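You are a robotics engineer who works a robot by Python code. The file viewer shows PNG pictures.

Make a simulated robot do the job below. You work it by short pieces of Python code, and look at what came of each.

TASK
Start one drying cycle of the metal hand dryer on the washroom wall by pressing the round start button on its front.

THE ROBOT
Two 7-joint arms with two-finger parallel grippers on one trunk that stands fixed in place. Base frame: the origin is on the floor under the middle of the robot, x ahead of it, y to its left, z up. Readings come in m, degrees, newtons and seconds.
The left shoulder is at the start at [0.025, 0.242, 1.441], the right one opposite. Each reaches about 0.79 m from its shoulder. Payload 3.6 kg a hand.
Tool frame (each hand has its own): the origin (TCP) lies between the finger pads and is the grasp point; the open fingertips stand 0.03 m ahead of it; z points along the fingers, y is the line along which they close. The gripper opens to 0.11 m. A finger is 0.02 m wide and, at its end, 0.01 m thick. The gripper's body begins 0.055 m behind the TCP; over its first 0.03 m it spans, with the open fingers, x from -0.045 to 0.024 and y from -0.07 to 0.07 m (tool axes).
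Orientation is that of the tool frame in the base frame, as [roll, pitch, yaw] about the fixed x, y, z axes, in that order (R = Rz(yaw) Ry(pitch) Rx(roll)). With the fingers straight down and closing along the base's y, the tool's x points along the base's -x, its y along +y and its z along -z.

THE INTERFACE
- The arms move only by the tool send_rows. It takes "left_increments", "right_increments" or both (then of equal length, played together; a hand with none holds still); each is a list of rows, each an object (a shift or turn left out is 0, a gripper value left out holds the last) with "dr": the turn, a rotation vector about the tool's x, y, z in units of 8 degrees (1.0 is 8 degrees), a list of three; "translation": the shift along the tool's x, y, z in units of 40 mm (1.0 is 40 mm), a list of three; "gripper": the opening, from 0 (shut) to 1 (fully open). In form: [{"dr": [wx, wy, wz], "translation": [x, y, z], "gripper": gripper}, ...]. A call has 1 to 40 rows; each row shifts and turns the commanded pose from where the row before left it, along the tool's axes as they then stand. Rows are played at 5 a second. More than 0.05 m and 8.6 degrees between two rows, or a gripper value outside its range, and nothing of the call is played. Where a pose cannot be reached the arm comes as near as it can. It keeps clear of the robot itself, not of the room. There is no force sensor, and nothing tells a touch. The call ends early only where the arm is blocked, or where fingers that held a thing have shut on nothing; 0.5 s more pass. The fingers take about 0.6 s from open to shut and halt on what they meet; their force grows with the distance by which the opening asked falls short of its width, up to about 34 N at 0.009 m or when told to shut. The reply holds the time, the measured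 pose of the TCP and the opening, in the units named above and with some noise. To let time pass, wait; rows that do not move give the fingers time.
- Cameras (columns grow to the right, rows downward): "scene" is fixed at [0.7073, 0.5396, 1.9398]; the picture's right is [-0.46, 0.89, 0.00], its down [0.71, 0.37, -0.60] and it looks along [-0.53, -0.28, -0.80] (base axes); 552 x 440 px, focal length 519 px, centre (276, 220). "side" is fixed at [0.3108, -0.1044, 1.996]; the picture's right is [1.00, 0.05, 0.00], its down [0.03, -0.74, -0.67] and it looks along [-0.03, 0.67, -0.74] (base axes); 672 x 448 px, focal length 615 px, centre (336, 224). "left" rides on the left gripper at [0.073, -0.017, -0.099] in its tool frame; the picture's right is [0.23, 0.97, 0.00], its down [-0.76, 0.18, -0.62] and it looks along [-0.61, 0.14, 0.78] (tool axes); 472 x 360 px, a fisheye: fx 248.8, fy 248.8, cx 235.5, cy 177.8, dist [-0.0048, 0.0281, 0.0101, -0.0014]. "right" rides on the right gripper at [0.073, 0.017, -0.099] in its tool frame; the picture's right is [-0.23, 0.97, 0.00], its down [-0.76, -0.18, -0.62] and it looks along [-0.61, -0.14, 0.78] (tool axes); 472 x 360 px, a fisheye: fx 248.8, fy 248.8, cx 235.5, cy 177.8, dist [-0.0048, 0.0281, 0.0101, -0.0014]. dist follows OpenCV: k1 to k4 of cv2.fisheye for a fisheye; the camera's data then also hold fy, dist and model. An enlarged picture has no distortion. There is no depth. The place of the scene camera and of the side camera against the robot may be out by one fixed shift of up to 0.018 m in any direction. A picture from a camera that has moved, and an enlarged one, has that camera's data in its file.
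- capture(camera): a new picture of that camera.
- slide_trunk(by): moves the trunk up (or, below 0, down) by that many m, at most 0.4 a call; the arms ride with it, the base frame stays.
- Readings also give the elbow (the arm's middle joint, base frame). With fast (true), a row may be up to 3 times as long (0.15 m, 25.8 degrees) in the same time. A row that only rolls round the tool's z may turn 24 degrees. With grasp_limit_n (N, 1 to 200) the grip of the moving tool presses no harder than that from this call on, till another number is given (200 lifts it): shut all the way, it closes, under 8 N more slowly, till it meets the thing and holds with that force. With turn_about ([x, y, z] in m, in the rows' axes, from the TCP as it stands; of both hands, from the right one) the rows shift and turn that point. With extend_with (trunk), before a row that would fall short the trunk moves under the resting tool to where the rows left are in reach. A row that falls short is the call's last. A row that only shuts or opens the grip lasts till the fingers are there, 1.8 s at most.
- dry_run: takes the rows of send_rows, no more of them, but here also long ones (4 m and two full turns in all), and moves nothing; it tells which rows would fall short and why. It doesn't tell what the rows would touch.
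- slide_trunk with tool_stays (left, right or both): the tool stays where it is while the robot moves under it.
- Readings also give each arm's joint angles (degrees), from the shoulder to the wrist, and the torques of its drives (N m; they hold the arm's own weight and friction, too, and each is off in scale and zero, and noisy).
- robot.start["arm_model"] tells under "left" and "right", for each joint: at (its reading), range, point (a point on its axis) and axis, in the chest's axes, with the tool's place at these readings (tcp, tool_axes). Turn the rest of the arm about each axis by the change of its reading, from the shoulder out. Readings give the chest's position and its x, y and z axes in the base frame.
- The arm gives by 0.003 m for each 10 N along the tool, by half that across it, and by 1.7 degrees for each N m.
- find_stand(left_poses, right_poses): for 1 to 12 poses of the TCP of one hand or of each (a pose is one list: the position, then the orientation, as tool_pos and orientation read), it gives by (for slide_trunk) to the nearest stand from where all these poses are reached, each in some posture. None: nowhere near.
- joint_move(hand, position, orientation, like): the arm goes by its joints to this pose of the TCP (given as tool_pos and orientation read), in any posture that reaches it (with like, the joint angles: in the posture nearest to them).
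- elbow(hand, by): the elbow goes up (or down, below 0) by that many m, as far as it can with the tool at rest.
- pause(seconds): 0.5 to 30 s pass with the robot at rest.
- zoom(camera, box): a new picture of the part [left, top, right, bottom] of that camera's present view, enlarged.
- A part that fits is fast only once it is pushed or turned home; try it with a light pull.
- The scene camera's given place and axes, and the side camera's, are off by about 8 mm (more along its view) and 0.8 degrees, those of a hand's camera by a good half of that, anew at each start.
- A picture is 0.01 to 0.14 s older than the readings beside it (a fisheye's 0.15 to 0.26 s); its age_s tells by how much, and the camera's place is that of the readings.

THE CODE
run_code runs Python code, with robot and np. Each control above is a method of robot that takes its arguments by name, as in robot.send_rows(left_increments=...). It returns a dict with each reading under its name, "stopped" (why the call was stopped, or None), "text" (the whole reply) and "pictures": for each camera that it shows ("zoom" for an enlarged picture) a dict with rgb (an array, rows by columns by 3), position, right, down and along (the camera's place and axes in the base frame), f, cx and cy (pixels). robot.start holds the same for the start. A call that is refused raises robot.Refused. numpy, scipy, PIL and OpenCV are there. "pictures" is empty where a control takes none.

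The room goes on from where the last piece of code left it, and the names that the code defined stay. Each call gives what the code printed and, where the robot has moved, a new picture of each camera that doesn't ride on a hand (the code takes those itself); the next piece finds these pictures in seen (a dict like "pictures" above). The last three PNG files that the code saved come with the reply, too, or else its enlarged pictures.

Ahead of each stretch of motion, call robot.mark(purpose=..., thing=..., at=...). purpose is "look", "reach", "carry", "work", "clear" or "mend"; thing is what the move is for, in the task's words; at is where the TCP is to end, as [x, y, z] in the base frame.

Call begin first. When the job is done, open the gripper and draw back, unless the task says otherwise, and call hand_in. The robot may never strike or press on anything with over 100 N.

Request:
begin()

```text
The code runs in /workdir/runs/start0.
t: 0.0
left_tool_pos: [0.1383, 0.58, 1.464]
left_orientation: [-180.0, 0.1, 179.9]
left_gripper_width: 0.1098
left_joint angles: [122.4, 11.3, 67.2, 104.3, 16.2, 118.0, 16.5]
left_joint torques: [7.43, -4.74, -6.41, -3.28, 0.06, -0.07, 0.04]
left_elbow: [0.2744, 0.3285, 1.6088]
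right_tool_pos: [0.4094, 0.0465, 1.4651]
right_orientation: [180.0, -0.1, -179.9]
right_gripper_width: 0.1103
right_joint angles: [124.3, -0.1, -96.5, 69.8, -96.0, 117.9, -150.0]
right_joint torques: [13.15, 3.14, 6.63, -3.72, 0.06, -0.04, 0.0]
right_elbow: [0.2838, -0.2087, 1.6114]
trunk travel left (down, up): [-0.554, 0.209]
chest position: [0.0047, 0.0008, 1.4413]
chest axes: [[0.9999, 0.0, -0.0143], [0.0, 1.0, -0.0002], [0.0143, 0.0002, 0.9999]]
at 0 s; pictures: scene, side
```

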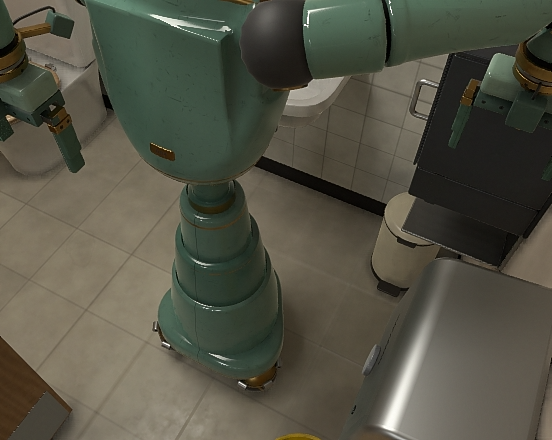

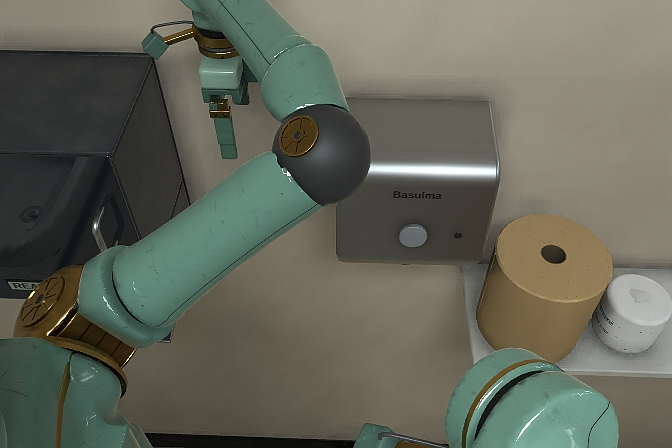

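```python
from PIL import Image
import json
print(robot.start.keys())
print(robot.start["arm_model"])
for k,v in robot.start["pictures"].items():
    print(k,{a:b for a,b in v.items() if a!='rgb'})
z1=robot.zoom(camera="side",box=[330,160,510,280])
z2=robot.zoom(camera="scene",box=[320,320,440,440])
for z in (z1,z2):
    print({a:b for a,b in z["pictures"]["zoom"].items() if a!='rgb'}, z["pictures"]["zoom"]["rgb"].shape)
```

```text
dict_keys(['stopped', 'text', 't', 'left_tool_pos', 'left_orientation', 'left_gripper_width', 'left_joint angles', 'left_joint torques', 'left_elbow', 'right_tool_pos', 'right_orientation', 'right_gripper_width', 'right_joint angles', 'right_joint torques', 'right_elbow', 'trunk travel left (down, up)', 'chest position', 'chest axes', 'pictures', 'arm_model'])
{'left': {'at': [122.43, 11.28, 67.16, 104.27, 16.2, 118.01, 16.54], 'range': [[-66.0, 170.0], [-23.0, 147.0], [-147.0, 147.0], [2.0, 144.0], [-164.0, 164.0], [-164.0, 164.0], [-172.0, 172.0]], 'point': [[0.0195, 0.1734, 0.0003], [0.0195, 0.2414, 0.0003], [0.0969, 0.2597, 0.0496], [0.2672, 0.3288, 0.1712], [0.237, 0.4171, 0.1964], [0.1286, 0.5792, 0.2149], [0.1294, 0.5792, 0.1599]], 'axis': [[0.0, -1.0, -0.0002], [-0.5365, -0.0002, 0.8439], [-0.8276, -0.1956, -0.5262], [-0.4303, -0.3808, 0.8184], [0.5533, -0.8277, -0.0942], [-0.2534, -0.8303, 0.4964], [-0.0143, -0.0002, 0.9999]], 'slides': [False, False, False, False, False, False, False], 'tcp': [0.1314, 0.5792, 0.0249], 'tool_axes': [[-0.9999, -0.0002, -0.0143], [-0.0002, 1.0, 0.0002], [0.0143, 0.0002, -0.9999]]}, 'right': {'at': [124.31, -0.12, -96.51, 69.84, -96.0, 117.85, -149.96], 'range': [[-66.0, 170.0], [-23.0, 147.0], [-147.0, 147.0], [2.0, 144.0], [-164.0, 164.0], [-164.0, 164.0], [-172.0, 172.0]], 'point': [[0.0195, -0.174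, 0.0002], [0.0195, -0.242, 0.0002], [0.0968, -0.2418, 0.053], [0.279, -0.2124, 0.1734], [0.3326, -0.1363, 0.1995], [0.3997, 0.0464, 0.2202], [0.4005, 0.0465, 0.1652]], 'axis': [[0.0, -1.0, -0.0002], [0.5639, 0.0002, -0.8258], [0.8258, 0.002, 0.5639], [-0.5605, 0.1132, 0.8204], [0.3431, 0.9334, 0.1056], [-0.4269, 0.7499, -0.5054], [0.0135, 0.0008, -0.9999]], 'slides': [False, False, False, False, False, False, False], 'tcp': [0.4023, 0.0466, 0.0302], 'tool_axes': [[-0.9999, -0.0002, -0.0135], [-0.0002, 1.0, 0.0008], [0.0135, 0.0008, -0.9999]]}}
scene {'position': array([0.7073, 0.5396, 1.9398]), 'right': array([-0.4613,  0.8873,  0.    ]), 'down': array([ 0.7105,  0.3694, -0.5989]), 'along': array([-0.5314, -0.2763, -0.8008]), 'f': 519.0, 'cx': 276.0, 'cy': 220.0, 'age_s': 0.058}
right {'position': array([0.3362, 0.0648, 1.5644]), 'right': array([2.270e-01, 9.739e-01, 9.000e-04]), 'down': array([ 0.7618, -0.1782,  0.6228]), 'along': array([ 0.6067, -0.1407, -0.7824]), 'f': 248.8, 'cx': 235.5, 'cy': 177.8, 'fy': 248.8, 'dist': array([-0.0048,  0.0281,  0.0101, -0.0014]), 'model': 'fisheye', 'age_s': 0.176}
left {'position': array([0.0655, 0.5621, 1.5624]), 'right': array([-2.276e-01,  9.737e-01, -2.000e-04]), 'down': array([0.762 , 0.1783, 0.6226]), 'along': array([ 0.6063,  0.1415, -0.7825]), 'f': 248.8, 'cx': 235.5, 'cy': 177.8, 'fy': 248.8, 'dist': array([-0.0048,  0.0281,  0.0101, -0.0014]), 'model': 'fisheye', 'age_s': 0.204}
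side {'position': array([ 0.3108, -0.1044,  1.996 ]), 'right': array([0.9989, 0.0464, 0.    ]), 'down': array([ 0.0342, -0.7372, -0.6748]), 'along': array([-0.0313,  0.6741, -0.738 ]), 'f': 615.4, 'cx': 336.0, 'cy': 224.0, 'age_s': 0.11}
{'position': array([ 0.3108, -0.1044,  1.996 ]), 'right': array([0.9989, 0.0464, 0.    ]), 'down': array([ 0.0342, -0.7372, -0.6748]), 'along': array([-0.0313,  0.6741, -0.738 ]), 'f': 2297.6, 'cx': 22.4, 'cy': 238.9, 'age_s': 0.11} (448, 672, 3)
{'position': array([0.7073, 0.5396, 1.9398]), 'right': array([-0.4613,  0.8873,  0.    ]), 'down': array([ 0.7105,  0.3694, -0.5989]), 'along': array([-0.5314, -0.2763, -0.8008]), 'f': 1903.0, 'cx': -105.3, 'cy': -366.7, 'age_s': 0.058} (440, 552, 3)
at 0 s; pictures: 002_zoom.png, 003_zoom.png
```

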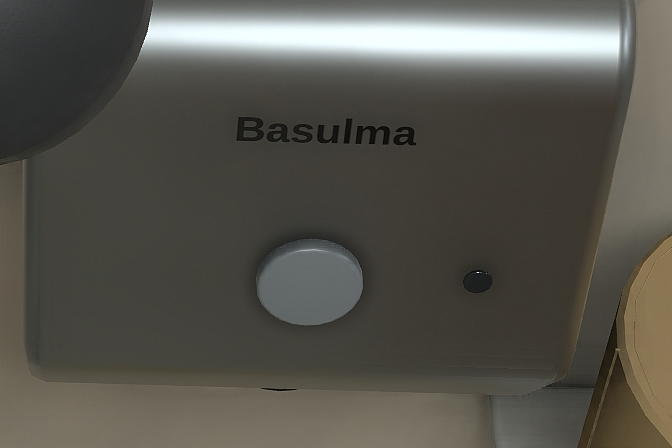

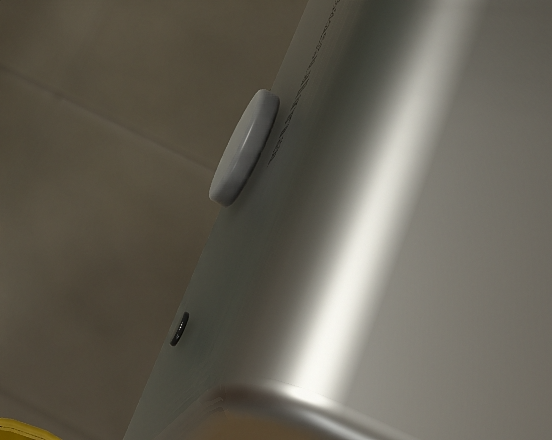

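```python
import cv2
def ray(p,u,v):
    if p.get('model')=='fisheye':
        K=np.array([[p['f'],0,p['cx']],[0,p['fy'],p['cy']],[0,0,1]])
        x,y=cv2.fisheye.undistortPoints(np.array([[[u,v]]],float),K,np.array(p['dist']))[0,0]
    else:
        x=(u-p['cx'])/p['f'];y=(v-p['cy'])/p['f']
    d=x*np.array(p['right'])+y*np.array(p['down'])+np.array(p['along'])
    return np.array(p['position']),d/np.linalg.norm(d)
def tri(rs):
    A=np.zeros((3,3));b=np.zeros(3)
    for o,d in rs:
        M=np.eye(3)-np.outer(d,d);A+=M;b+=M@o
    x=np.linalg.solve(A,b)
    return x,[np.linalg.norm(np.cross(x-o,d)) for o,d in rs]
def proj(p,X):
    d=np.array(X)-p['position']
    c=np.array([d@p['right'],d@p['down'],d@p['along']])
    if p.get('model')=='fisheye':
        K=np.array([[p['f'],0,p['cx']],[0,p['fy'],p['cy']],[0,0,1]])
        return cv2.fisheye.distortPoints(np.array([[c[:2]/c[2]]]),K,np.array(p['dist']))[0,0]
    return np.array([p['cx']+p['f']*c[0]/c[2],p['cy']+p['f']*c[1]/c[2]])
Z1=z1['pictures']['zoom'];Z2=z2['pictures']['zoom']
print('button',tri([ray(Z1,309.5,287),ray(Z2,237,146)]))
print('lamp',tri([ray(Z1,477.5,282),ray(Z2,177,328)]))
cl=robot.capture(camera='left')['pictures']['left']
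cr=robot.capture(camera='right')['pictures']['right']
Image.fromarray(cl['rgb']).resize((944,720),Image.LANCZOS).save('l.png')
Image.fromarray(cr['rgb']).resize((944,720),Image.LANCZOS).save('r.png')
```

```text
button (array([0.40676617, 0.53098453, 1.27067133]), [np.float64(0.0067514402212512405), np.float64(0.0067514402212513255)])
lamp (array([0.47759712, 0.53671261, 1.27122554]), [np.float64(0.007059306089845053), np.float64(0.00705930608984499)])
at 0 s; pictures: l.png, r.png
```

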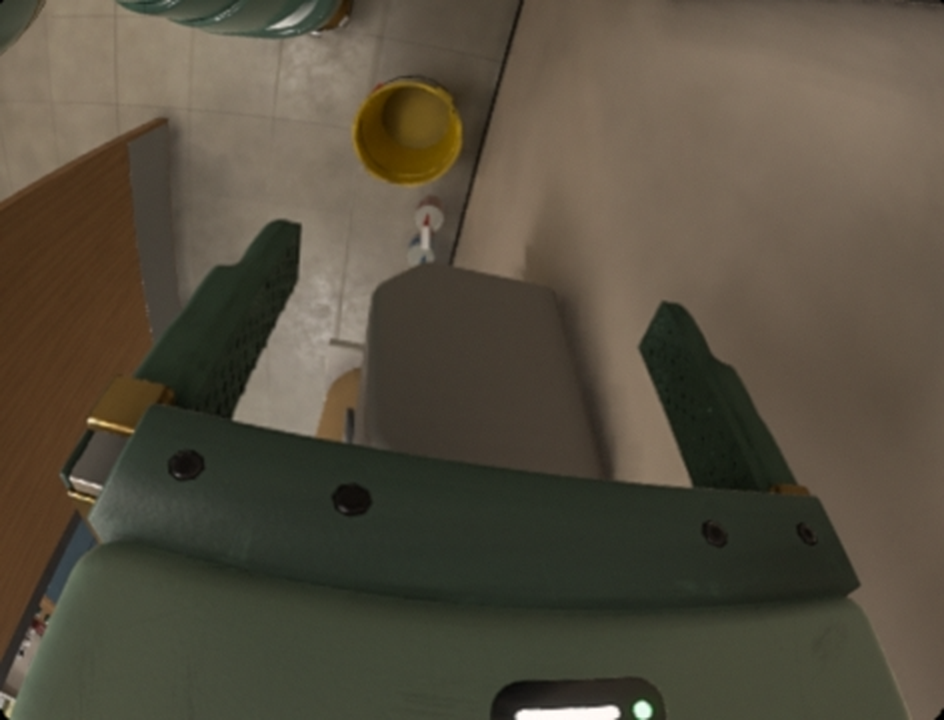

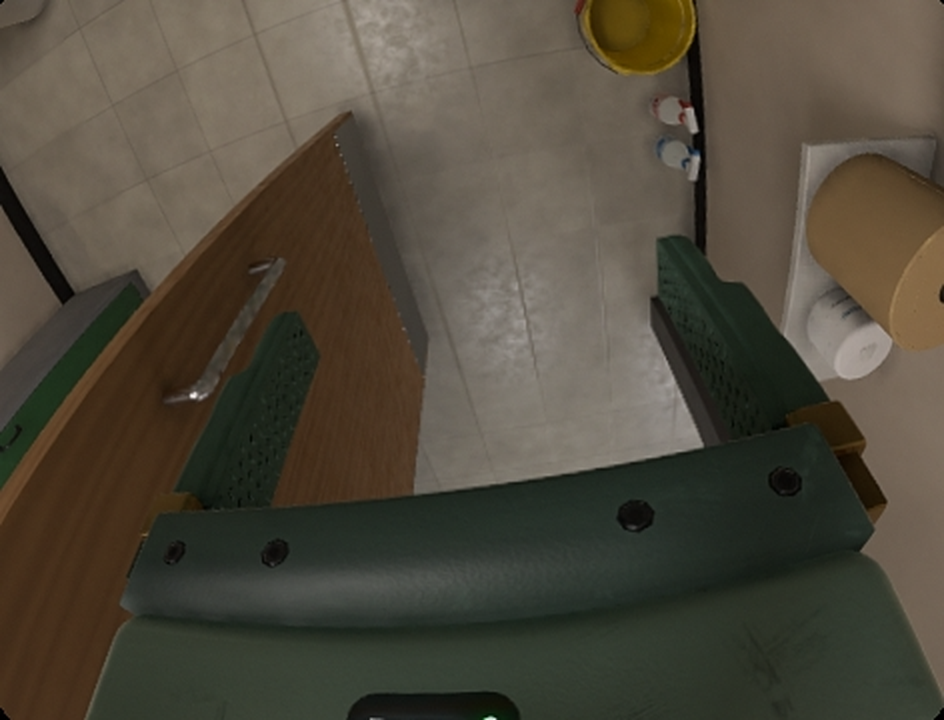

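```python
za=robot.zoom(camera="left",box=[150,120,310,240])['pictures']['zoom']
zb=robot.zoom(camera="side",box=[130,20,340,180])['pictures']['zoom']
zc=robot.zoom(camera="scene",box=[412,50,552,190])['pictures']['zoom']
for z in (za,zb,zc): print({a:b for a,b in z.items() if a!='rgb'})
```

```text
{'position': array([0.0655, 0.5621, 1.5624]), 'right': array([-2.276e-01,  9.737e-01, -2.000e-04]), 'down': array([0.762 , 0.1783, 0.6226]), 'along': array([ 0.6063,  0.1415, -0.7825]), 'f': 692.9, 'cx': 253.1, 'cy': 229.0, 'age_s': 0.204}
{'position': array([ 0.3108, -0.1044,  1.996 ]), 'right': array([0.9989, 0.0464, 0.    ]), 'down': array([ 0.0342, -0.7372, -0.6748]), 'along': array([-0.0313,  0.6741, -0.738 ]), 'f': 1723.2, 'cx': 618.8, 'cy': 571.2, 'age_s': 0.11}
{'position': array([0.7073, 0.5396, 1.9398]), 'right': array([-0.4613,  0.8873,  0.    ]), 'down': array([ 0.7105,  0.3694, -0.5989]), 'along': array([-0.5314, -0.2763, -0.8008]), 'f': 1631.2, 'cx': -315.4, 'cy': 534.3, 'age_s': 0.058}
at 0 s; pictures: 006_zoom.png, 007_zoom.png, 008_zoom.png
```

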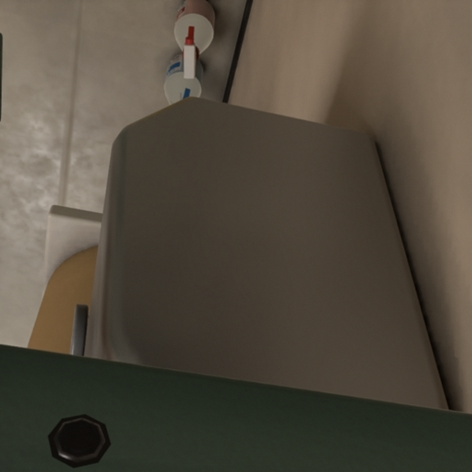

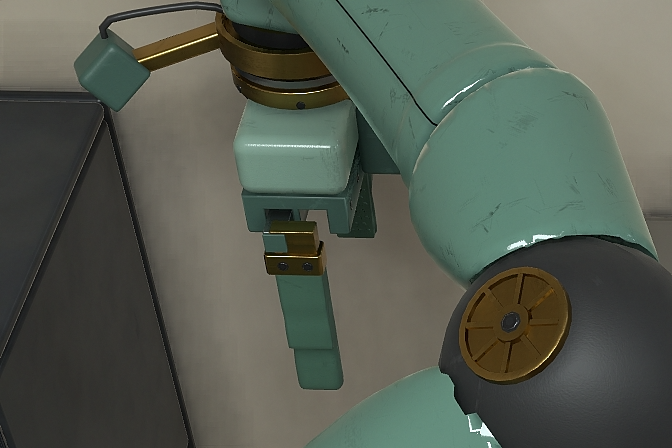

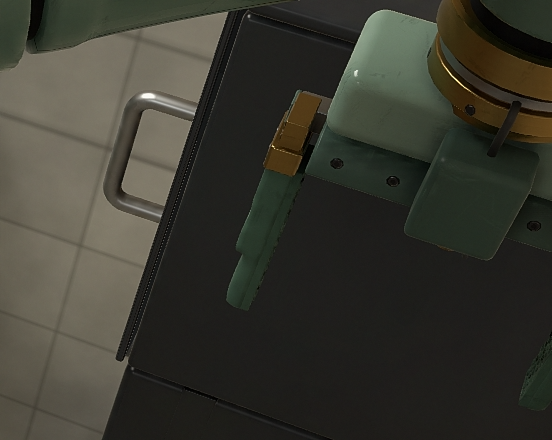

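```python
np.set_printoptions(precision=4,suppress=True)
P=robot.start['pictures'];SC=P['scene'];SD=P['side']
tip=np.array([0.1383,0.58-0.055-0.005,1.434])
print(proj(zb,tip),proj(zb,tip+[0,-0.005,0]),proj(zc,tip),proj(zc,tip+[0.01,0,0]))
print('tip tri',tri([ray(zb,321,383),ray(zc,241,303)]))
print('left cam button',proj(za,[0.4068,0.531,1.2707]),proj(za,[0.4068,0.531,1.25]))
def onplane(r,ax,val):
    o,d=r;return o+d*(val-o[ax])/d[ax]
for x in (0.39,0.40,0.41):
    print(onplane(ray(za,76,305),0,x),onplane(ray(za,88,305),0,x))
print('button edges',[onplane(ray(Z1,*p),1,0.531) for p in [(257,287),(363,287),(310,249),(308,325)]])
print('dryer front',[onplane(ray(SD,*p),1,0.54) for p in [(337,260),(482,262),(498,178),(368,175)]])
print('dryer side in left cam',[onplane(ray(za,*p),0,0.285) for p in [(125,128),(190,96),(374,135),(447,408),(110,350)]])
print('dryer back top',[onplane(ray(SD,*p),1,0.69) for p in [(348,97),(492,100)]])
print('floor line',[onplane(ray(SD,*p),2,0.1) for p in [(150,433),(355,440)]],[onplane(ray(cl,*p),2,0.0) for p in [(260,0),(225,130)]])
print('cabinet',tri([ray(SD,100,210),ray(SC,420,80)]))
print('cab pts',[onplane(ray(SD,*p),1,0.69) for p in [(153,52),(190,205)]])
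print('cab pts',[onplane(ray(SD,*p),0,0.0) for p in [(153,52),(110,155),(140,240)]])
```

```text
[325.1239 393.0137] [323.465  399.8791] [245.4496 285.8051] [239.0265 300.3195]
tip tri (array([0.139 , 0.5234, 1.4315]), [np.float64(0.00569559546966331), np.float64(0.005695595469663462)])
left cam button [ 79.5414 346.2777] [ 85.8372 322.0495]
[0.39   0.524  1.2526] [0.39   0.5312 1.251 ]
[0.4    0.5228 1.2431] [0.4    0.5302 1.2414]
[0.41   0.5217 1.2335] [0.41   0.5293 1.2318]
button edges [array([0.3792, 0.531 , 1.2756]), array([0.423 , 0.531 , 1.2779]), array([0.399 , 0.531 , 1.3002]), array([0.4025, 0.531 , 1.2524])]
dryer front [array([0.2825, 0.54  , 1.2021]), array([0.5202, 0.54  , 1.2105]), array([0.5099, 0.54  , 1.3984]), array([0.3265, 0.54  , 1.3962])]
dryer side in left cam [array([0.285 , 0.5357, 1.2057]), array([0.285 , 0.5706, 1.1506]), array([0.285 , 0.6982, 1.1516]), array([0.285 , 0.6987, 1.3779]), array([0.285 , 0.5542, 1.3743])]
dryer back top [array([0.2927, 0.69  , 1.421 ]), array([0.5155, 0.69  , 1.4228])]
floor line [array([-0.3196,  0.6988,  0.1   ]), array([0.3333, 0.7062, 0.1   ])] [array([-0.0277,  0.6845,  0.    ]), array([0.8741, 0.6747, 0.    ])]
cabinet (array([-0.0177,  0.4339,  1.4067]), [np.float64(0.010037625228511112), np.float64(0.010037625228511189)])
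cab pts [array([0.001 , 0.69  , 1.4922]), array([-0.0012,  0.69  ,  1.1653])]
cab pts [array([0.    , 0.6925, 1.4907]), array([0.    , 0.4675, 1.4839]), array([0.    , 0.4664, 1.3223])]
at 0 s; pictures: none, as the robot has not moved
```

```python
from scipy.spatial.transform import Rotation as Rot, Slerp
def pose(r,h='left'):
    return np.array(r[h+'_tool_pos']),Rot.from_euler('xyz',r[h+'_orientation'],degrees=True)
def mkrows(p0,R0,poses,grips=None):
    rows=[];p,R=p0,R0
    for i,(q,Q) in enumerate(poses):
        row={'translation':(R.inv().apply(q-p)/0.04).tolist(),'dr':(np.degrees((R.inv()*Q).as_rotvec())/8).tolist()}
        if grips is not None and grips[i] is not None: row['gripper']=float(grips[i])
        rows.append(row);p,R=q,Q
    return rows
def bez(pts,t):
    pts=[np.array(p,float) for p in pts]
    while len(pts)>1: pts=[a*(1-t)+b*t for a,b in zip(pts[:-1],pts[1:])]
    return pts[0]
p0,R0=pose(robot.start)
B=np.array([0.403,0.526,1.272])
pre=B-[0,0.03+0.055,0]
def plan(Rg,N=20):
    sl=Slerp([0,1],Rot.concatenate([R0,Rg]))
    u=np.arange(1,N+1)/N; s=0.5*u+0.5*(3*u**2-2*u**3)
    poses=[(bez([p0,[0.17,0.43,1.45],[0.33,0.41,1.31],pre],t),sl(t)) for t in s]
    grips=[max(0,1-(i+1)/8) for i in range(N)]
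    return poses,mkrows(p0,R0,poses,grips)
Rbase=Rot.from_matrix(np.array([[-1,0,0],[0,0,1],[0,1,0]]).T)
for roll in (0,45,90):
    Rg=Rot.from_euler('y',roll,degrees=True)*Rbase
    poses,rows=plan(Rg)
    d=robot.dry_run(left_increments=rows)
    print(roll,Rg.as_matrix()[:,0],d['text'])
```

```text
0 [-1.  0.  0.] every row is in reach
45 [-0.7071  0.      0.7071] every row is in reach
90 [-0.  0.  1.] every row is in reach
at 0 s; pictures: scene, side
```

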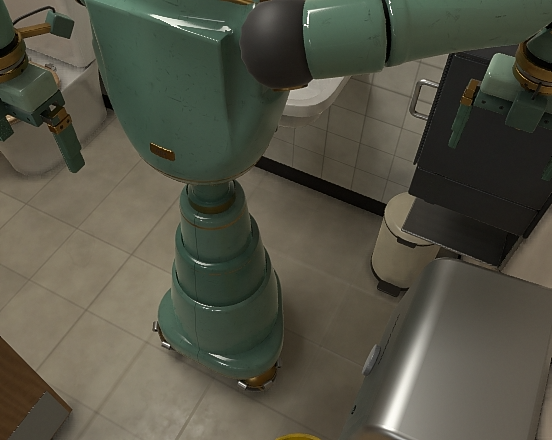

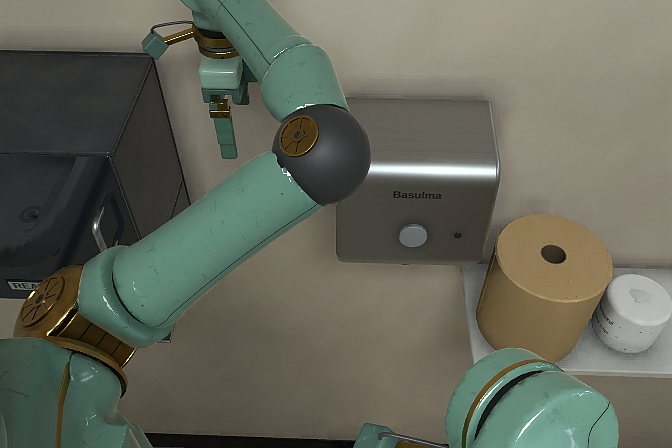

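```python
AM=robot.start['arm_model']['left']
Cp=np.array(robot.start['chest position']);Ca=np.array(robot.start['chest axes']).T
def fk(q):
    R=np.eye(3);t=np.zeros(3);pts=[];axs=[]
    for i in range(7):
        a=np.array(AM['axis'][i]);a=a/np.linalg.norm(a);c=np.array(AM['point'][i])
        pts.append(Cp+Ca@(R@c+t));axs.append(Ca@R@a)
        Ri=Rot.from_rotvec(a*np.radians(q[i]-AM['at'][i])).as_matrix()
        t=R@(c-Ri@c)+t;R=R@Ri
    return Cp+Ca@(R@np.array(AM['tcp'])+t),Ca@R@np.array(AM['tool_axes']).T,np.array(pts),np.array(axs)
def jac(q):
    p,R,pts,axs=fk(q)
    return np.vstack([np.cross(axs,p-pts).T,axs.T])
rng=np.array(AM['range'])
def ik(q,pt,Rt):
    q=np.array(q,float)
    for _ in range(40):
        p,R,pts,axs=fk(q)
        e=np.r_[pt-p,(Rt*Rot.from_matrix(R).inv()).as_rotvec()]
        J=jac(q)
        q=np.clip(q+np.degrees(J.T@np.linalg.solve(J@J.T+1e-5*np.eye(6),e)),rng[:,0],rng[:,1])
    return q,np.linalg.norm(e)
def dbox(p,lo,hi): return np.linalg.norm(np.maximum(0,np.maximum(np.array(lo)-p,p-np.array(hi))),axis=-1).min()
q0=robot.start['left_joint angles'];print(fk(q0)[0])
hand=np.array([[x,y,z] for x in(-0.045,0.024) for y in(-.07,.07) for z in(-.055,-.12)]+[[0.1,-0.017,-0.099],[0.073,-0.017,-0.07]])
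for roll in (0,45,90):
    Rg=Rot.from_euler('y',roll,degrees=True)*Rbase
    poses,rows=plan(Rg);q=q0
    print('roll',roll)
    for i,(p,R) in enumerate(poses):
        q,e=ik(q,p,R);pts=fk(q)[2]
        w=0.01+0.055*min(1,rows[max(0,i-3)]['gripper'])
        H=p+R.apply(np.vstack([hand,[[0.01,w,0.03],[0.01,-w,0.03]]]))
        if i%2: print(i,q.round(0),round(e,4),'elb',pts[3].round(2),'wr',pts[5].round(2),'dry %.3f cab %.3f'%(dbox(H,[.28,.535,1.15],[.52,.7,1.425]),dbox(H,[-.4,.43,1.1],[0,.7,1.49])))
```

```text
[0.1364 0.5799 1.4638]
roll 0
1 [118.   4.  65. 114.  22. 115.  16.] 0.0 elb [0.29 0.29 1.59] wr [0.15 0.53 1.65] dry 0.131 cab 0.081
3 [110.  -4.  61. 124.  28. 112.  16.] 0.0 elb [0.32 0.24 1.56] wr [0.16 0.48 1.63] dry 0.120 cab 0.080
5 [ 98. -15.  56. 134.  37. 110.  19.] 0.0 elb [0.33 0.19 1.5 ] wr [0.18 0.41 1.61] dry 0.099 cab 0.089
7 [ 79. -23.  47. 141.  45. 113.  27.] 0.0008 elb [0.32 0.14 1.4 ] wr [0.22 0.36 1.56] dry 0.079 cab 0.123
9 [ 53. -23.  30. 142.  50. 121.  39.] 0.0001 elb [0.27 0.13 1.28] wr [0.25 0.31 1.51] dry 0.069 cab 0.170
11 [ 33. -18.  17. 137.  55. 121.  60.] 0.0 elb [0.21 0.15 1.2 ] wr [0.29 0.27 1.45] dry 0.073 cab 0.215
13 [ 22. -10.   8. 129.  58. 121.  79.] 0.0 elb [0.16 0.19 1.17] wr [0.33 0.25 1.39] dry 0.075 cab 0.253
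15 [ 18.  -2.   2. 119.  58. 120.  93.] 0.0 elb [0.14 0.23 1.15] wr [0.36 0.25 1.34] dry 0.073 cab 0.282
17 [ 17.   4.  -2. 111.  57. 120. 103.] 0.0 elb [0.14 0.26 1.15] wr [0.39 0.25 1.3 ] dry 0.068 cab 0.303
19 [ 17.   8.  -5. 104.  56. 119. 109.] 0.0 elb [0.14 0.28 1.15] wr [0.4  0.25 1.27] dry 0.064 cab 0.316
roll 45
1 [117.   4.  65. 113.  21. 114.  15.] 0.0 elb [0.3  0.29 1.59] wr [0.15 0.53 1.65] dry 0.126 cab 0.085
3 [109.  -5.  62. 123.  26. 110.  14.] 0.0 elb [0.32 0.24 1.55] wr [0.18 0.48 1.63] dry 0.109 cab 0.092
5 [ 97. -16.  57. 131.  33. 106.  16.] 0.0 elb [0.33 0.18 1.49] wr [0.21 0.42 1.61] dry 0.081 cab 0.106
7 [ 76. -23.  46. 136.  39. 112.  17.] 0.0019 elb [0.32 0.14 1.39] wr [0.25 0.36 1.56] dry 0.072 cab 0.135
9 [ 53. -23.  30. 136.  42. 120.  23.] 0.0001 elb [0.27 0.13 1.28] wr [0.29 0.31 1.51] dry 0.066 cab 0.181
11 [ 36. -20.  20. 131.  47. 119.  36.] 0.0 elb [0.22 0.14 1.22] wr [0.32 0.28 1.45] dry 0.071 cab 0.228
13 [ 26. -14.  11. 124.  51. 118.  48.] 0.0 elb [0.18 0.17 1.18] wr [0.36 0.25 1.39] dry 0.074 cab 0.268
15 [ 21.  -7.   6. 115.  54. 116.  57.] 0.0 elb [0.16 0.21 1.16] wr [0.38 0.25 1.34] dry 0.072 cab 0.299
17 [ 18.  -1.   2. 109.  55. 114.  64.] 0.0 elb [0.15 0.24 1.15] wr [0.4  0.25 1.3 ] dry 0.068 cab 0.320
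19 [ 17.   3.  -1. 104.  56. 112.  68.] 0.0 elb [0.14 0.26 1.15] wr [0.4  0.25 1.27] dry 0.064 cab 0.332
roll 90
1 [117.   4.  66. 112.  19. 113.  14.] 0.0 elb [0.3  0.29 1.59] wr [0.16 0.54 1.65] dry 0.121 cab 0.089
3 [109.  -6.  64. 120.  23. 108.  12.] 0.0 elb [0.32 0.24 1.55] wr [0.19 0.48 1.63] dry 0.096 cab 0.106
5 [ 98. -17.  60. 127.  28. 103.  13.] 0.0 elb [0.33 0.17 1.49] wr [0.23 0.42 1.6 ] dry 0.063 cab 0.129
7 [ 76. -23.  48. 131.  32. 111.   7.] 0.0036 elb [0.31 0.14 1.38] wr [0.28 0.37 1.56] dry 0.064 cab 0.164
9 [ 53. -23.  32. 129.  34. 119.   6.] 0.0002 elb [0.27 0.13 1.28] wr [0.32 0.32 1.5 ] dry 0.065 cab 0.213
11 [ 39. -22.  23. 124.  39. 118.  13.] 0.0 elb [0.23 0.14 1.23] wr [0.35 0.28 1.44] dry 0.071 cab 0.254
13 [ 29. -18.  16. 118.  44. 114.  19.] 0.0 elb [0.19 0.15 1.19] wr [0.38 0.26 1.38] dry 0.073 cab 0.283
15 [ 23. -12.  10. 111.  49. 111.  23.] 0.0 elb [0.17 0.18 1.17] wr [0.4  0.25 1.33] dry 0.072 cab 0.307
17 [ 20.  -7.   7. 107.  53. 106.  26.] 0.0 elb [0.15 0.21 1.16] wr [0.4  0.25 1.3 ] dry 0.068 cab 0.325
19 [ 17.  -3.   4. 104.  56. 103.  27.] 0.0 elb [0.14 0.23 1.15] wr [0.4  0.25 1.27] dry 0.064 cab 0.336
at 0 s; pictures: none, as the robot has not moved
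```

```python
from scipy.optimize import minimize
import time
AX=np.array(AM['axis']);AX/=np.linalg.norm(AX,axis=1)[:,None];PT=np.array(AM['point']);AT=np.array(AM['at'])
KS=[np.array([[0,-a[2],a[1]],[a[2],0,-a[0]],[-a[1],a[0],0]]) for a in AX];K2=[k@k for k in KS];I3=np.eye(3)
TC=np.array(AM['tcp']);TA=np.array(AM['tool_axes']).T
def fk(q):
    R=Ca.copy();t=Cp.copy();pts=np.zeros((7,3));axs=np.zeros((7,3));th=np.radians(np.array(q)-AT)
    s=np.sin(th);c=1-np.cos(th)
    for i in range(7):
        pts[i]=R@PT[i]+t;axs[i]=R@AX[i]
        R=R@(I3+s[i]*KS[i]+c[i]*K2[i]);t=pts[i]-R@PT[i]
    return R@TC+t,R@TA,pts,axs
def ik2(q,pt,Rt,n=3):
    q=np.array(q,float)
    for _ in range(n):
        p,R,pts,axs=fk(q);E=Rt@R.T
        e=np.r_[pt-p,0.5*np.array([E[2,1]-E[1,2],E[0,2]-E[2,0],E[1,0]-E[0,1]])]
        J=np.vstack([np.cross(axs,p-pts).T,axs.T])
        q=q+np.degrees(J.T@np.linalg.solve(J@J.T+1e-5*np.eye(6),e))
    return q,pts
def plan2(x,N=20):
    Rg=Rot.from_euler('y',x[12])*Rbase
    rv=(Rg*R0.inv()).as_rotvec()
    u=np.arange(1,N+1)/N; s=0.5*u+0.5*(3*u**2-2*u**3)
    return [(bez([p0,np.array([0.17,0.43,1.45])+0.2*x[0:3],np.array([0.33,0.41,1.31])+0.2*x[3:6],pre],t),Rot.from_rotvec(bez([np.zeros(3),rv/3+x[6:9],2*rv/3+x[9:12],rv],t))*R0) for t in s]
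def cost(x,show=False):
    q=np.array(q0);c=0;pp=p0;Rp=R0
    for i,(p,R) in enumerate(plan2(x)):
        M=R.as_matrix();qn,pts=ik2(q,p,M)
        w=0.01+0.055*np.clip(1-(i-2)/8,0,1)
        H=p+np.vstack([hand,[[0.01,w,0.03],[0.01,-w,0.03],[-0.01,w,0.03],[-0.01,-w,0.03]]])@M.T
        dd=dbox(H,[.28,.53,1.15],[.52,.7,1.425]);dc=dbox(H,[-.4,.43,1.1],[0,.7,1.49]);dw=0.68-H[:,1].max()
        c+=200*(max(0,0.055-dd)**2+max(0,0.04-dc)**2+max(0,0.03-dw)**2)+0.002*(max(0,-10-qn[1])**2+max(0,qn[3]-135)**2+max(0,qn[5]-125)**2)
        c+=20*np.sum((p-pp)**2)+1.0*(R*Rp.inv()).magnitude()**2+0.1*np.sum(np.radians(qn-q)**2)
        q=qn;pp=p;Rp=R
        if show: print(i,p.round(3),M[:,2].round(2),q.round(0),'elb',pts[3].round(2),'dry %.3f cab %.3f wall %.3f'%(dd,dc,dw))
    return c
t=time.time();x0=np.zeros(13);x0[12]=0.6
res=minimize(cost,x0,method='L-BFGS-B',options={'maxiter':30,'maxfun':700})
print(time.time()-t,res.x,cost(res.x,True))
print(d.keys())
```

```text
0 [0.148 0.575 1.464] [-0.01  0.08 -1.  ] [118.   9.  65. 107.  20. 118.  20.] elb [0.29 0.32 1.59] dry 0.119 cab 0.088 wall 0.036
1 [0.158 0.569 1.465] [-0.03  0.16 -0.99] [112.   6.  62. 111.  25. 118.  24.] elb [0.31 0.3  1.57] dry 0.105 cab 0.096 wall 0.041
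2 [0.169 0.561 1.464] [-0.06  0.26 -0.96] [106.   3.  59. 115.  29. 118.  28.] elb [0.32 0.28 1.54] dry 0.091 cab 0.104 wall 0.048
3 [0.179 0.552 1.463] [-0.1   0.35 -0.93] [ 99.   0.  55. 118.  32. 118.  33.] elb [0.33 0.27 1.5 ] dry 0.079 cab 0.114 wall 0.063
4 [0.189 0.541 1.461] [-0.14  0.45 -0.88] [ 92.  -2.  50. 122.  35. 118.  39.] elb [0.34 0.25 1.46] dry 0.070 cab 0.124 wall 0.080
5 [0.197 0.53  1.458] [-0.18  0.53 -0.83] [ 84.  -5.  46. 125.  37. 118.  45.] elb [0.34 0.24 1.42] dry 0.063 cab 0.136 wall 0.098
6 [0.205 0.517 1.453] [-0.22  0.61 -0.76] [ 76.  -7.  41. 128.  39. 118.  51.] elb [0.33 0.22 1.38] dry 0.059 cab 0.150 wall 0.116
7 [0.212 0.504 1.446] [-0.26  0.68 -0.69] [ 68.  -8.  36. 131.  40. 118.  57.] elb [0.32 0.21 1.34] dry 0.057 cab 0.166 wall 0.133
8 [0.219 0.492 1.438] [-0.28  0.74 -0.61] [ 60. -10.  31. 133.  40. 118.  63.] elb [0.3  0.2  1.31] dry 0.056 cab 0.182 wall 0.150
9 [0.226 0.479 1.428] [-0.3   0.79 -0.53] [ 53. -11.  26. 135.  40. 118.  69.] elb [0.28 0.2  1.27] dry 0.055 cab 0.193 wall 0.166
10 [0.235 0.468 1.416] [-0.3   0.84 -0.46] [ 45. -11.  22. 135.  41. 118.  75.] elb [0.26 0.19 1.24] dry 0.054 cab 0.202 wall 0.179
11 [0.246 0.458 1.402] [-0.29  0.87 -0.39] [ 38. -11.  17. 135.  41. 119.  82.] elb [0.23 0.19 1.21] dry 0.053 cab 0.214 wall 0.189
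12 [0.26  0.45  1.386] [-0.27  0.91 -0.32] [ 31.  -9.  13. 134.  41. 120.  87.] elb [0.21 0.2  1.19] dry 0.053 cab 0.228 wall 0.197
13 [0.276 0.443 1.37 ] [-0.24  0.94 -0.25] [ 26.  -8.   9. 132.  42. 121.  93.] elb [0.18 0.21 1.17] dry 0.054 cab 0.245 wall 0.204
14 [0.295 0.439 1.352] [-0.21  0.96 -0.2 ] [ 22.  -5.   6. 128.  44. 122.  99.] elb [0.16 0.22 1.16] dry 0.058 cab 0.257 wall 0.208
15 [0.316 0.437 1.334] [-0.16  0.98 -0.14] [ 19.  -2.   3. 124.  45. 123. 105.] elb [0.15 0.23 1.15] dry 0.061 cab 0.269 wall 0.211
16 [0.339 0.436 1.317] [-0.12  0.99 -0.1 ] [ 17.   1.   0. 119.  48. 123. 110.] elb [0.14 0.25 1.15] dry 0.062 cab 0.283 wall 0.212
17 [0.362 0.437 1.3  ] [-0.08  1.   -0.06] [ 16.   5.  -2. 114.  50. 124. 115.] elb [0.14 0.27 1.15] dry 0.062 cab 0.297 wall 0.212
18 [0.384 0.439 1.285] [-0.03  1.   -0.03] [ 17.   8.  -5. 109.  53. 124. 120.] elb [0.14 0.28 1.15] dry 0.061 cab 0.312 wall 0.211
19 [0.403 0.441 1.272] [-0.  1.  0.] [ 18.  11.  -8. 104.  55. 124. 124.] elb [0.14 0.3  1.16] dry 0.059 cab 0.325 wall 0.209
6.129067420959473 [ 0.4259  0.4824  0.1016 -0.8112  0.0057  0.5729  0.3722  0.196   0.7558
  0.2776  0.2435  0.4727 -0.3027] 0.42929551583964576
dict_keys(['stopped', 'text', 'every row is in reach', 'pictures'])
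at 0 s; pictures: none, as the robot has not moved
```

```python
hand=np.array([[x,y,z] for x in np.linspace(-0.045,0.03,4) for y in np.linspace(-.07,.07,8) for z in(-.055,-.085,-.12)]+[[0.1,-0.017,-0.099],[0.073,-0.017,-0.07],[-0.06,0.02,-0.06],[-0.06,-0.02,-0.06]])
res2=minimize(lambda y:cost(np.r_[y,0.0]),res.x[:12],method='L-BFGS-B',options={'maxiter':30,'maxfun':700})
X=np.r_[res2.x,0.0];cost(X,True)
poses=plan2(X,20)
rows=mkrows(p0,R0,poses,[max(0,1-(i+1)/7) for i in range(20)])
print(max(np.linalg.norm(r['dr']) for r in rows)*8,max(np.linalg.norm(r['translation']) for r in rows)*40)
print(robot.dry_run(left_increments=rows+[{'translation':[0,0,0.5]}]*4)['text'])
```

```text
0 [0.148 0.576 1.465] [-0.02  0.08 -1.  ] [118.   9.  65. 107.  20. 118.  20.] elb [0.29 0.32 1.59] dry 0.119 cab 0.089 wall 0.035
1 [0.159 0.571 1.466] [-0.04  0.16 -0.99] [112.   6.  62. 110.  24. 117.  23.] elb [0.31 0.3  1.57] dry 0.105 cab 0.098 wall 0.039
2 [0.17  0.565 1.466] [-0.08  0.26 -0.96] [106.   3.  59. 113.  29. 117.  28.] elb [0.32 0.28 1.54] dry 0.091 cab 0.108 wall 0.044
3 [0.181 0.557 1.465] [-0.12  0.36 -0.93] [ 99.   0.  55. 117.  32. 117.  33.] elb [0.33 0.27 1.5 ] dry 0.079 cab 0.118 wall 0.058
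4 [0.19  0.547 1.463] [-0.16  0.46 -0.87] [ 91.  -2.  50. 121.  35. 116.  38.] elb [0.34 0.25 1.46] dry 0.070 cab 0.128 wall 0.074
5 [0.198 0.536 1.46 ] [-0.21  0.55 -0.81] [ 84.  -4.  46. 124.  38. 116.  44.] elb [0.34 0.24 1.42] dry 0.064 cab 0.138 wall 0.091
6 [0.205 0.523 1.455] [-0.25  0.63 -0.74] [ 76.  -6.  41. 127.  40. 116.  50.] elb [0.33 0.23 1.38] dry 0.060 cab 0.149 wall 0.109
7 [0.212 0.51  1.449] [-0.28  0.7  -0.66] [ 67.  -8.  36. 130.  41. 115.  55.] elb [0.32 0.22 1.34] dry 0.058 cab 0.163 wall 0.128
8 [0.218 0.497 1.44 ] [-0.31  0.76 -0.57] [ 59.  -9.  31. 133.  42. 115.  61.] elb [0.3  0.21 1.3 ] dry 0.057 cab 0.177 wall 0.145
9 [0.225 0.484 1.43 ] [-0.32  0.81 -0.49] [ 51. -10.  26. 134.  42. 114.  67.] elb [0.28 0.2  1.26] dry 0.056 cab 0.190 wall 0.161
10 [0.233 0.471 1.418] [-0.33  0.86 -0.4 ] [ 43. -11.  21. 135.  42. 114.  72.] elb [0.25 0.19 1.23] dry 0.055 cab 0.202 wall 0.176
11 [0.244 0.46  1.403] [-0.31  0.89 -0.33] [ 36. -11.  17. 135.  42. 114.  78.] elb [0.22 0.19 1.2 ] dry 0.054 cab 0.213 wall 0.187
12 [0.257 0.451 1.388] [-0.29  0.92 -0.25] [ 29. -10.  13. 134.  43. 115.  83.] elb [0.2  0.19 1.18] dry 0.052 cab 0.224 wall 0.196
13 [0.273 0.444 1.371] [-0.26  0.95 -0.19] [ 24.  -9.  10. 132.  43. 115.  88.] elb [0.17 0.2  1.17] dry 0.054 cab 0.234 wall 0.203
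14 [0.292 0.439 1.353] [-0.22  0.97 -0.14] [ 20.  -7.   7. 128.  44. 116.  93.] elb [0.15 0.21 1.16] dry 0.058 cab 0.246 wall 0.208
15 [0.313 0.437 1.335] [-0.17  0.98 -0.09] [ 17.  -4.   4. 124.  46. 116.  97.] elb [0.14 0.22 1.15] dry 0.061 cab 0.259 wall 0.211
16 [0.336 0.436 1.317] [-0.13  0.99 -0.06] [ 16.  -2.   2. 119.  48. 116. 101.] elb [0.13 0.23 1.15] dry 0.063 cab 0.273 wall 0.213
17 [0.36  0.437 1.3  ] [-0.08  1.   -0.03] [ 16.   1.   0. 114.  51. 116. 105.] elb [0.13 0.25 1.15] dry 0.062 cab 0.287 wall 0.212
18 [0.383 0.439 1.285] [-0.04  1.   -0.01] [ 16.   3.  -2. 109.  53. 116. 108.] elb [0.14 0.26 1.15] dry 0.061 cab 0.302 wall 0.211
19 [0.403 0.441 1.272] [-0.  1.  0.] [ 17.   6.  -3. 104.  56. 116. 111.] elb [0.14 0.27 1.15] dry 0.059 cab 0.316 wall 0.209
7.80047668117316 29.226188629801143
every row is in reach
at 0 s; pictures: scene, side
```

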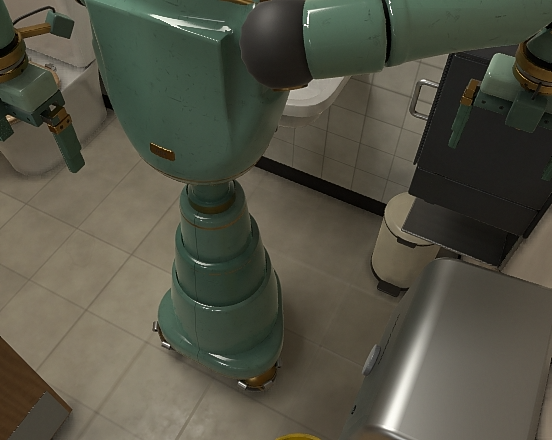

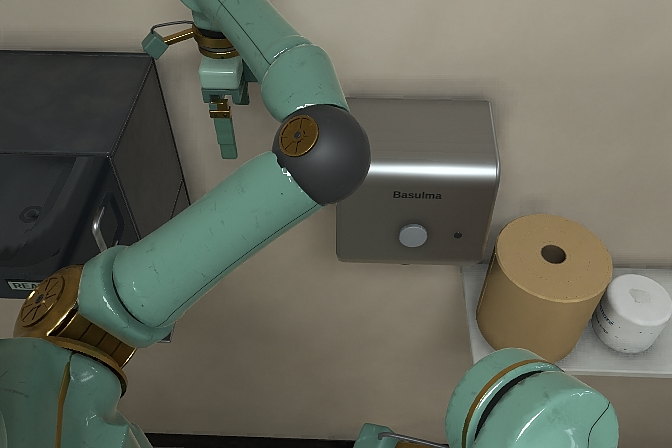

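```python
robot.mark(purpose="reach",thing="round start button of the hand dryer",at=pre.tolist())
r=robot.send_rows(left_increments=rows)
print(r['text'])
c1=robot.capture(camera='left')['pictures']['left']
s1=robot.zoom(camera="side",box=[335,190,500,300])['pictures']['zoom']
s2=robot.zoom(camera="scene",box=[285,315,415,419])['pictures']['zoom']
Image.fromarray(c1['rgb']).resize((944,720),Image.LANCZOS).save('l.png')
Image.fromarray(s1['rgb']).save('s1.png');Image.fromarray(s2['rgb']).save('s2.png')
```

```text
t: 5.1
left_tool_pos: [0.4015, 0.4416, 1.2709]
left_orientation: [89.8, -0.1, 180.0]
left_gripper_width: 0.0001
left_joint angles: [16.9, 6.7, -4.1, 104.7, 55.7, 117.5, 110.1]
left_joint torques: [9.83, 1.99, 0.63, 5.28, -0.7, -0.82, -0.01]
left_elbow: [0.1357, 0.2741, 1.1514]
right_tool_pos: [0.4093, 0.0462, 1.4647]
right_orientation: [180.0, -0.1, -179.9]
right_gripper_width: 0.1103
right_joint angles: [124.3, -0.1, -96.5, 69.9, -96.0, 117.8, -149.9]
right_joint torques: [13.23, 3.09, 6.56, -4.02, 0.07, -0.02, 0.01]
right_elbow: [0.2838, -0.2087, 1.6114]
left joints allow a turn about the tool's z of: [90.0, -90.0]
trunk travel left (down, up): [-0.554, 0.209]
chest position: [0.0047, 0.0007, 1.4412]
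chest axes: [[0.9999, 0.0, -0.0143], [0.0, 1.0, -0.0001], [0.0143, 0.0001, 0.9999]]
at 5 s; pictures: scene, side, l.png, s1.png, s2.png
```

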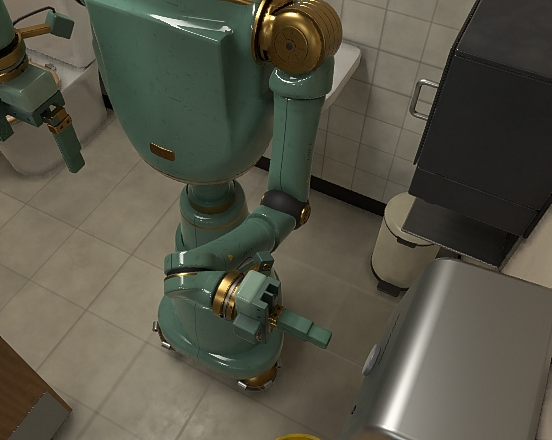

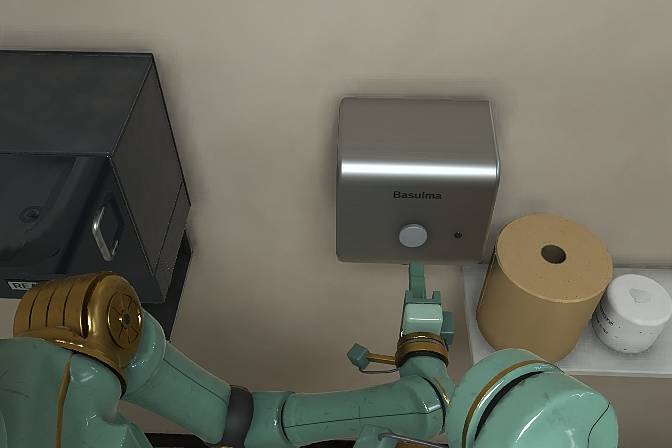

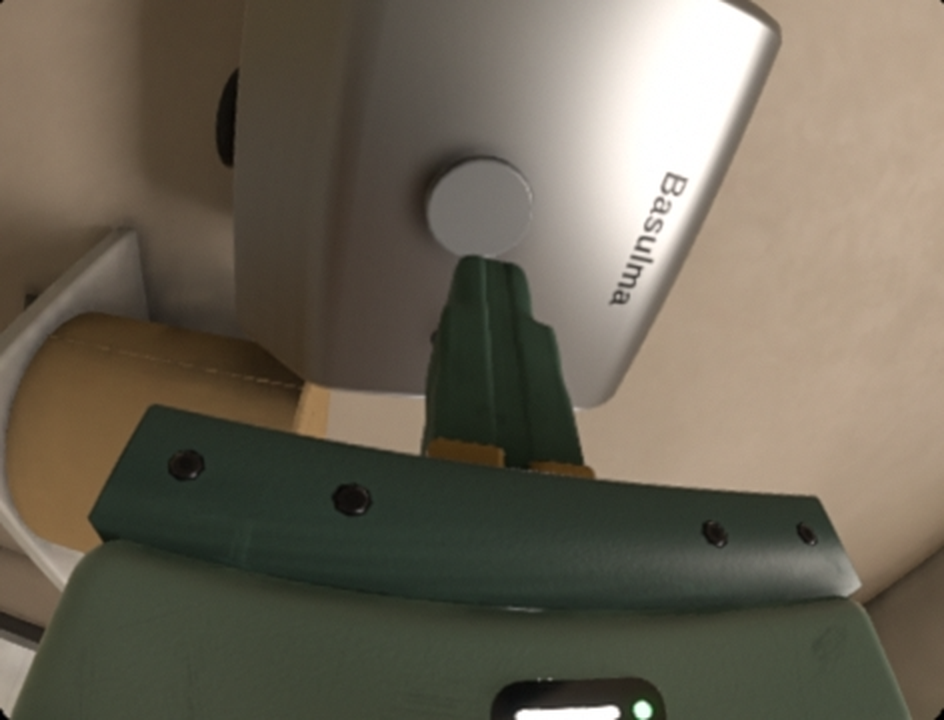

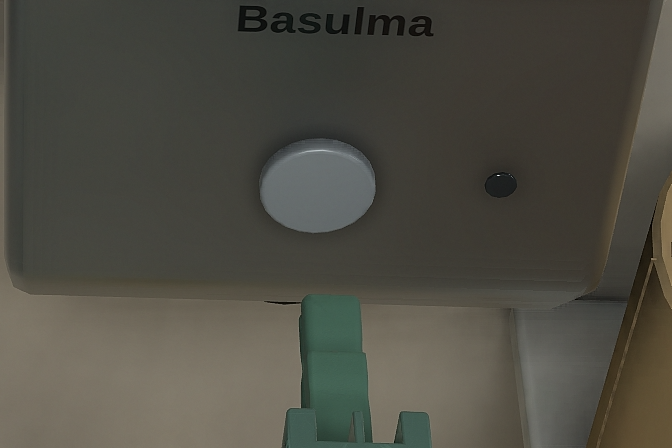

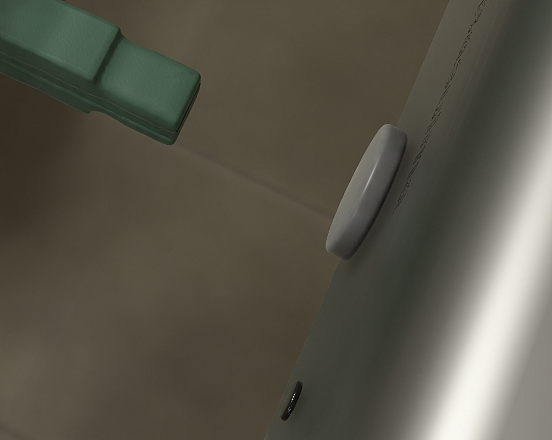

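```python
p1,R1=pose(r)
tipc=p1+R1.apply([0,0,0.03])
o2=np.array([187.5,110])-proj(s2,tipc)
o1=np.array([332,295])-proj(s1,tipc+[0,-0.0005,0.009])
oc=np.array([486,257])/2-proj(c1,tipc+[-0.01,0,0])
print(tipc,o1,o2,oc)
rs=[ray(s1,*(np.array([316,191])-o1)),ray(s2,*(np.array([357,189])-o2)),ray(c1,*(np.array([479,209])/2-oc))]
print(tri(rs[:2]),tri(rs),tri(rs[1:]))
print('base of button',onplane(ray(s2,*(np.array([405,133])-o2)),2,1.272),onplane(ray(s2,*(np.array([387,124])-o2)),2,1.272),onplane(ray(s2,*(np.array([328,251])-o2)),2,1.272),onplane(ray(s2,*(np.array([346,260])-o2)),2,1.272))
print('lamp',tri([ray(s1,*(np.array([501,185])-o1)),ray(s2,*(np.array([289,400])-o2))]))
```

```text
[0.4015 0.4716 1.271 ] [  6.0409 -13.6084] [-22.6785  27.4705] [4.1883 0.1891]
(array([0.3994, 0.5308, 1.2683]), [np.float64(0.0007274664474893785), np.float64(0.0007274664474892881)]) (array([0.3998, 0.5301, 1.2703]), [np.float64(0.0011801168229259578), np.float64(0.0011593402307715154), np.float64(0.0007980753594929018)]) (array([0.4007, 0.5306, 1.2709]), [np.float64(0.0005748974205935358), np.float64(0.0005748974205936574)])
base of button [0.3768 0.5374 1.272 ] [0.3765 0.5311 1.272 ] [0.4251 0.5297 1.272 ] [0.4252 0.5358 1.272 ]
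lamp (array([0.4711, 0.5369, 1.2681]), [np.float64(0.0012857486574731928), np.float64(0.0012857486574731837)])
at 5 s; pictures: none, as the robot has not moved
```

```python
Bf=np.array([0.4003,0.5303,1.2703])
ys=[0.456,0.473,0.487,0.496,0.501,0.505,0.5083]
poses=[(np.array([Bf[0],y,Bf[2]]),Rbase) for y in ys]
rows=mkrows(p1,R1,poses)
robot.mark(purpose="work",thing="round start button of the hand dryer",at=poses[-1][0].tolist())
r2=robot.send_rows(left_increments=rows)
print(r2['text'])
c2=robot.capture(camera='left')['pictures']['left']
s1b=robot.zoom(camera="side",box=[335,190,500,300])['pictures']['zoom']
s2b=robot.zoom(camera="scene",box=[285,315,415,419])['pictures']['zoom']
Image.fromarray(c2['rgb']).resize((944,720),Image.LANCZOS).save('l.png')
Image.fromarray(s1b['rgb']).save('s1.png');Image.fromarray(s2b['rgb']).save('s2.png')
```

```text
t: 7.0
left_tool_pos: [0.4006, 0.5007, 1.2693]
left_orientation: [90.5, 0.0, 180.0]
left_gripper_width: 0.0001
left_joint angles: [16.5, 15.6, -0.4, 103.4, 67.1, 115.7, 113.0]
left_joint torques: [11.03, 7.65, 5.37, 5.33, -1.01, -1.47, -0.02]
left_elbow: [0.1358, 0.3257, 1.1596]
right_tool_pos: [0.4081, 0.0441, 1.4644]
right_orientation: [179.9, -0.1, -179.9]
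right_gripper_width: 0.1103
right_joint angles: [124.3, -0.1, -96.5, 69.9, -96.0, 117.8, -149.9]
right_joint torques: [13.17, 3.05, 6.55, -4.37, 0.08, 0.01, 0.01]
right_elbow: [0.2838, -0.2087, 1.6114]
left joints allow a turn about the tool's z of: [220.0, -80.0]
trunk travel left (down, up): [-0.554, 0.209]
chest position: [0.0049, -0.0017, 1.4411]
chest axes: [[0.9999, -0.0004, -0.0141], [0.0004, 1.0, 0.0017], [0.0141, -0.0017, 0.9999]]
at 7 s; pictures: scene, side, l.png, s1.png, s2.png
```

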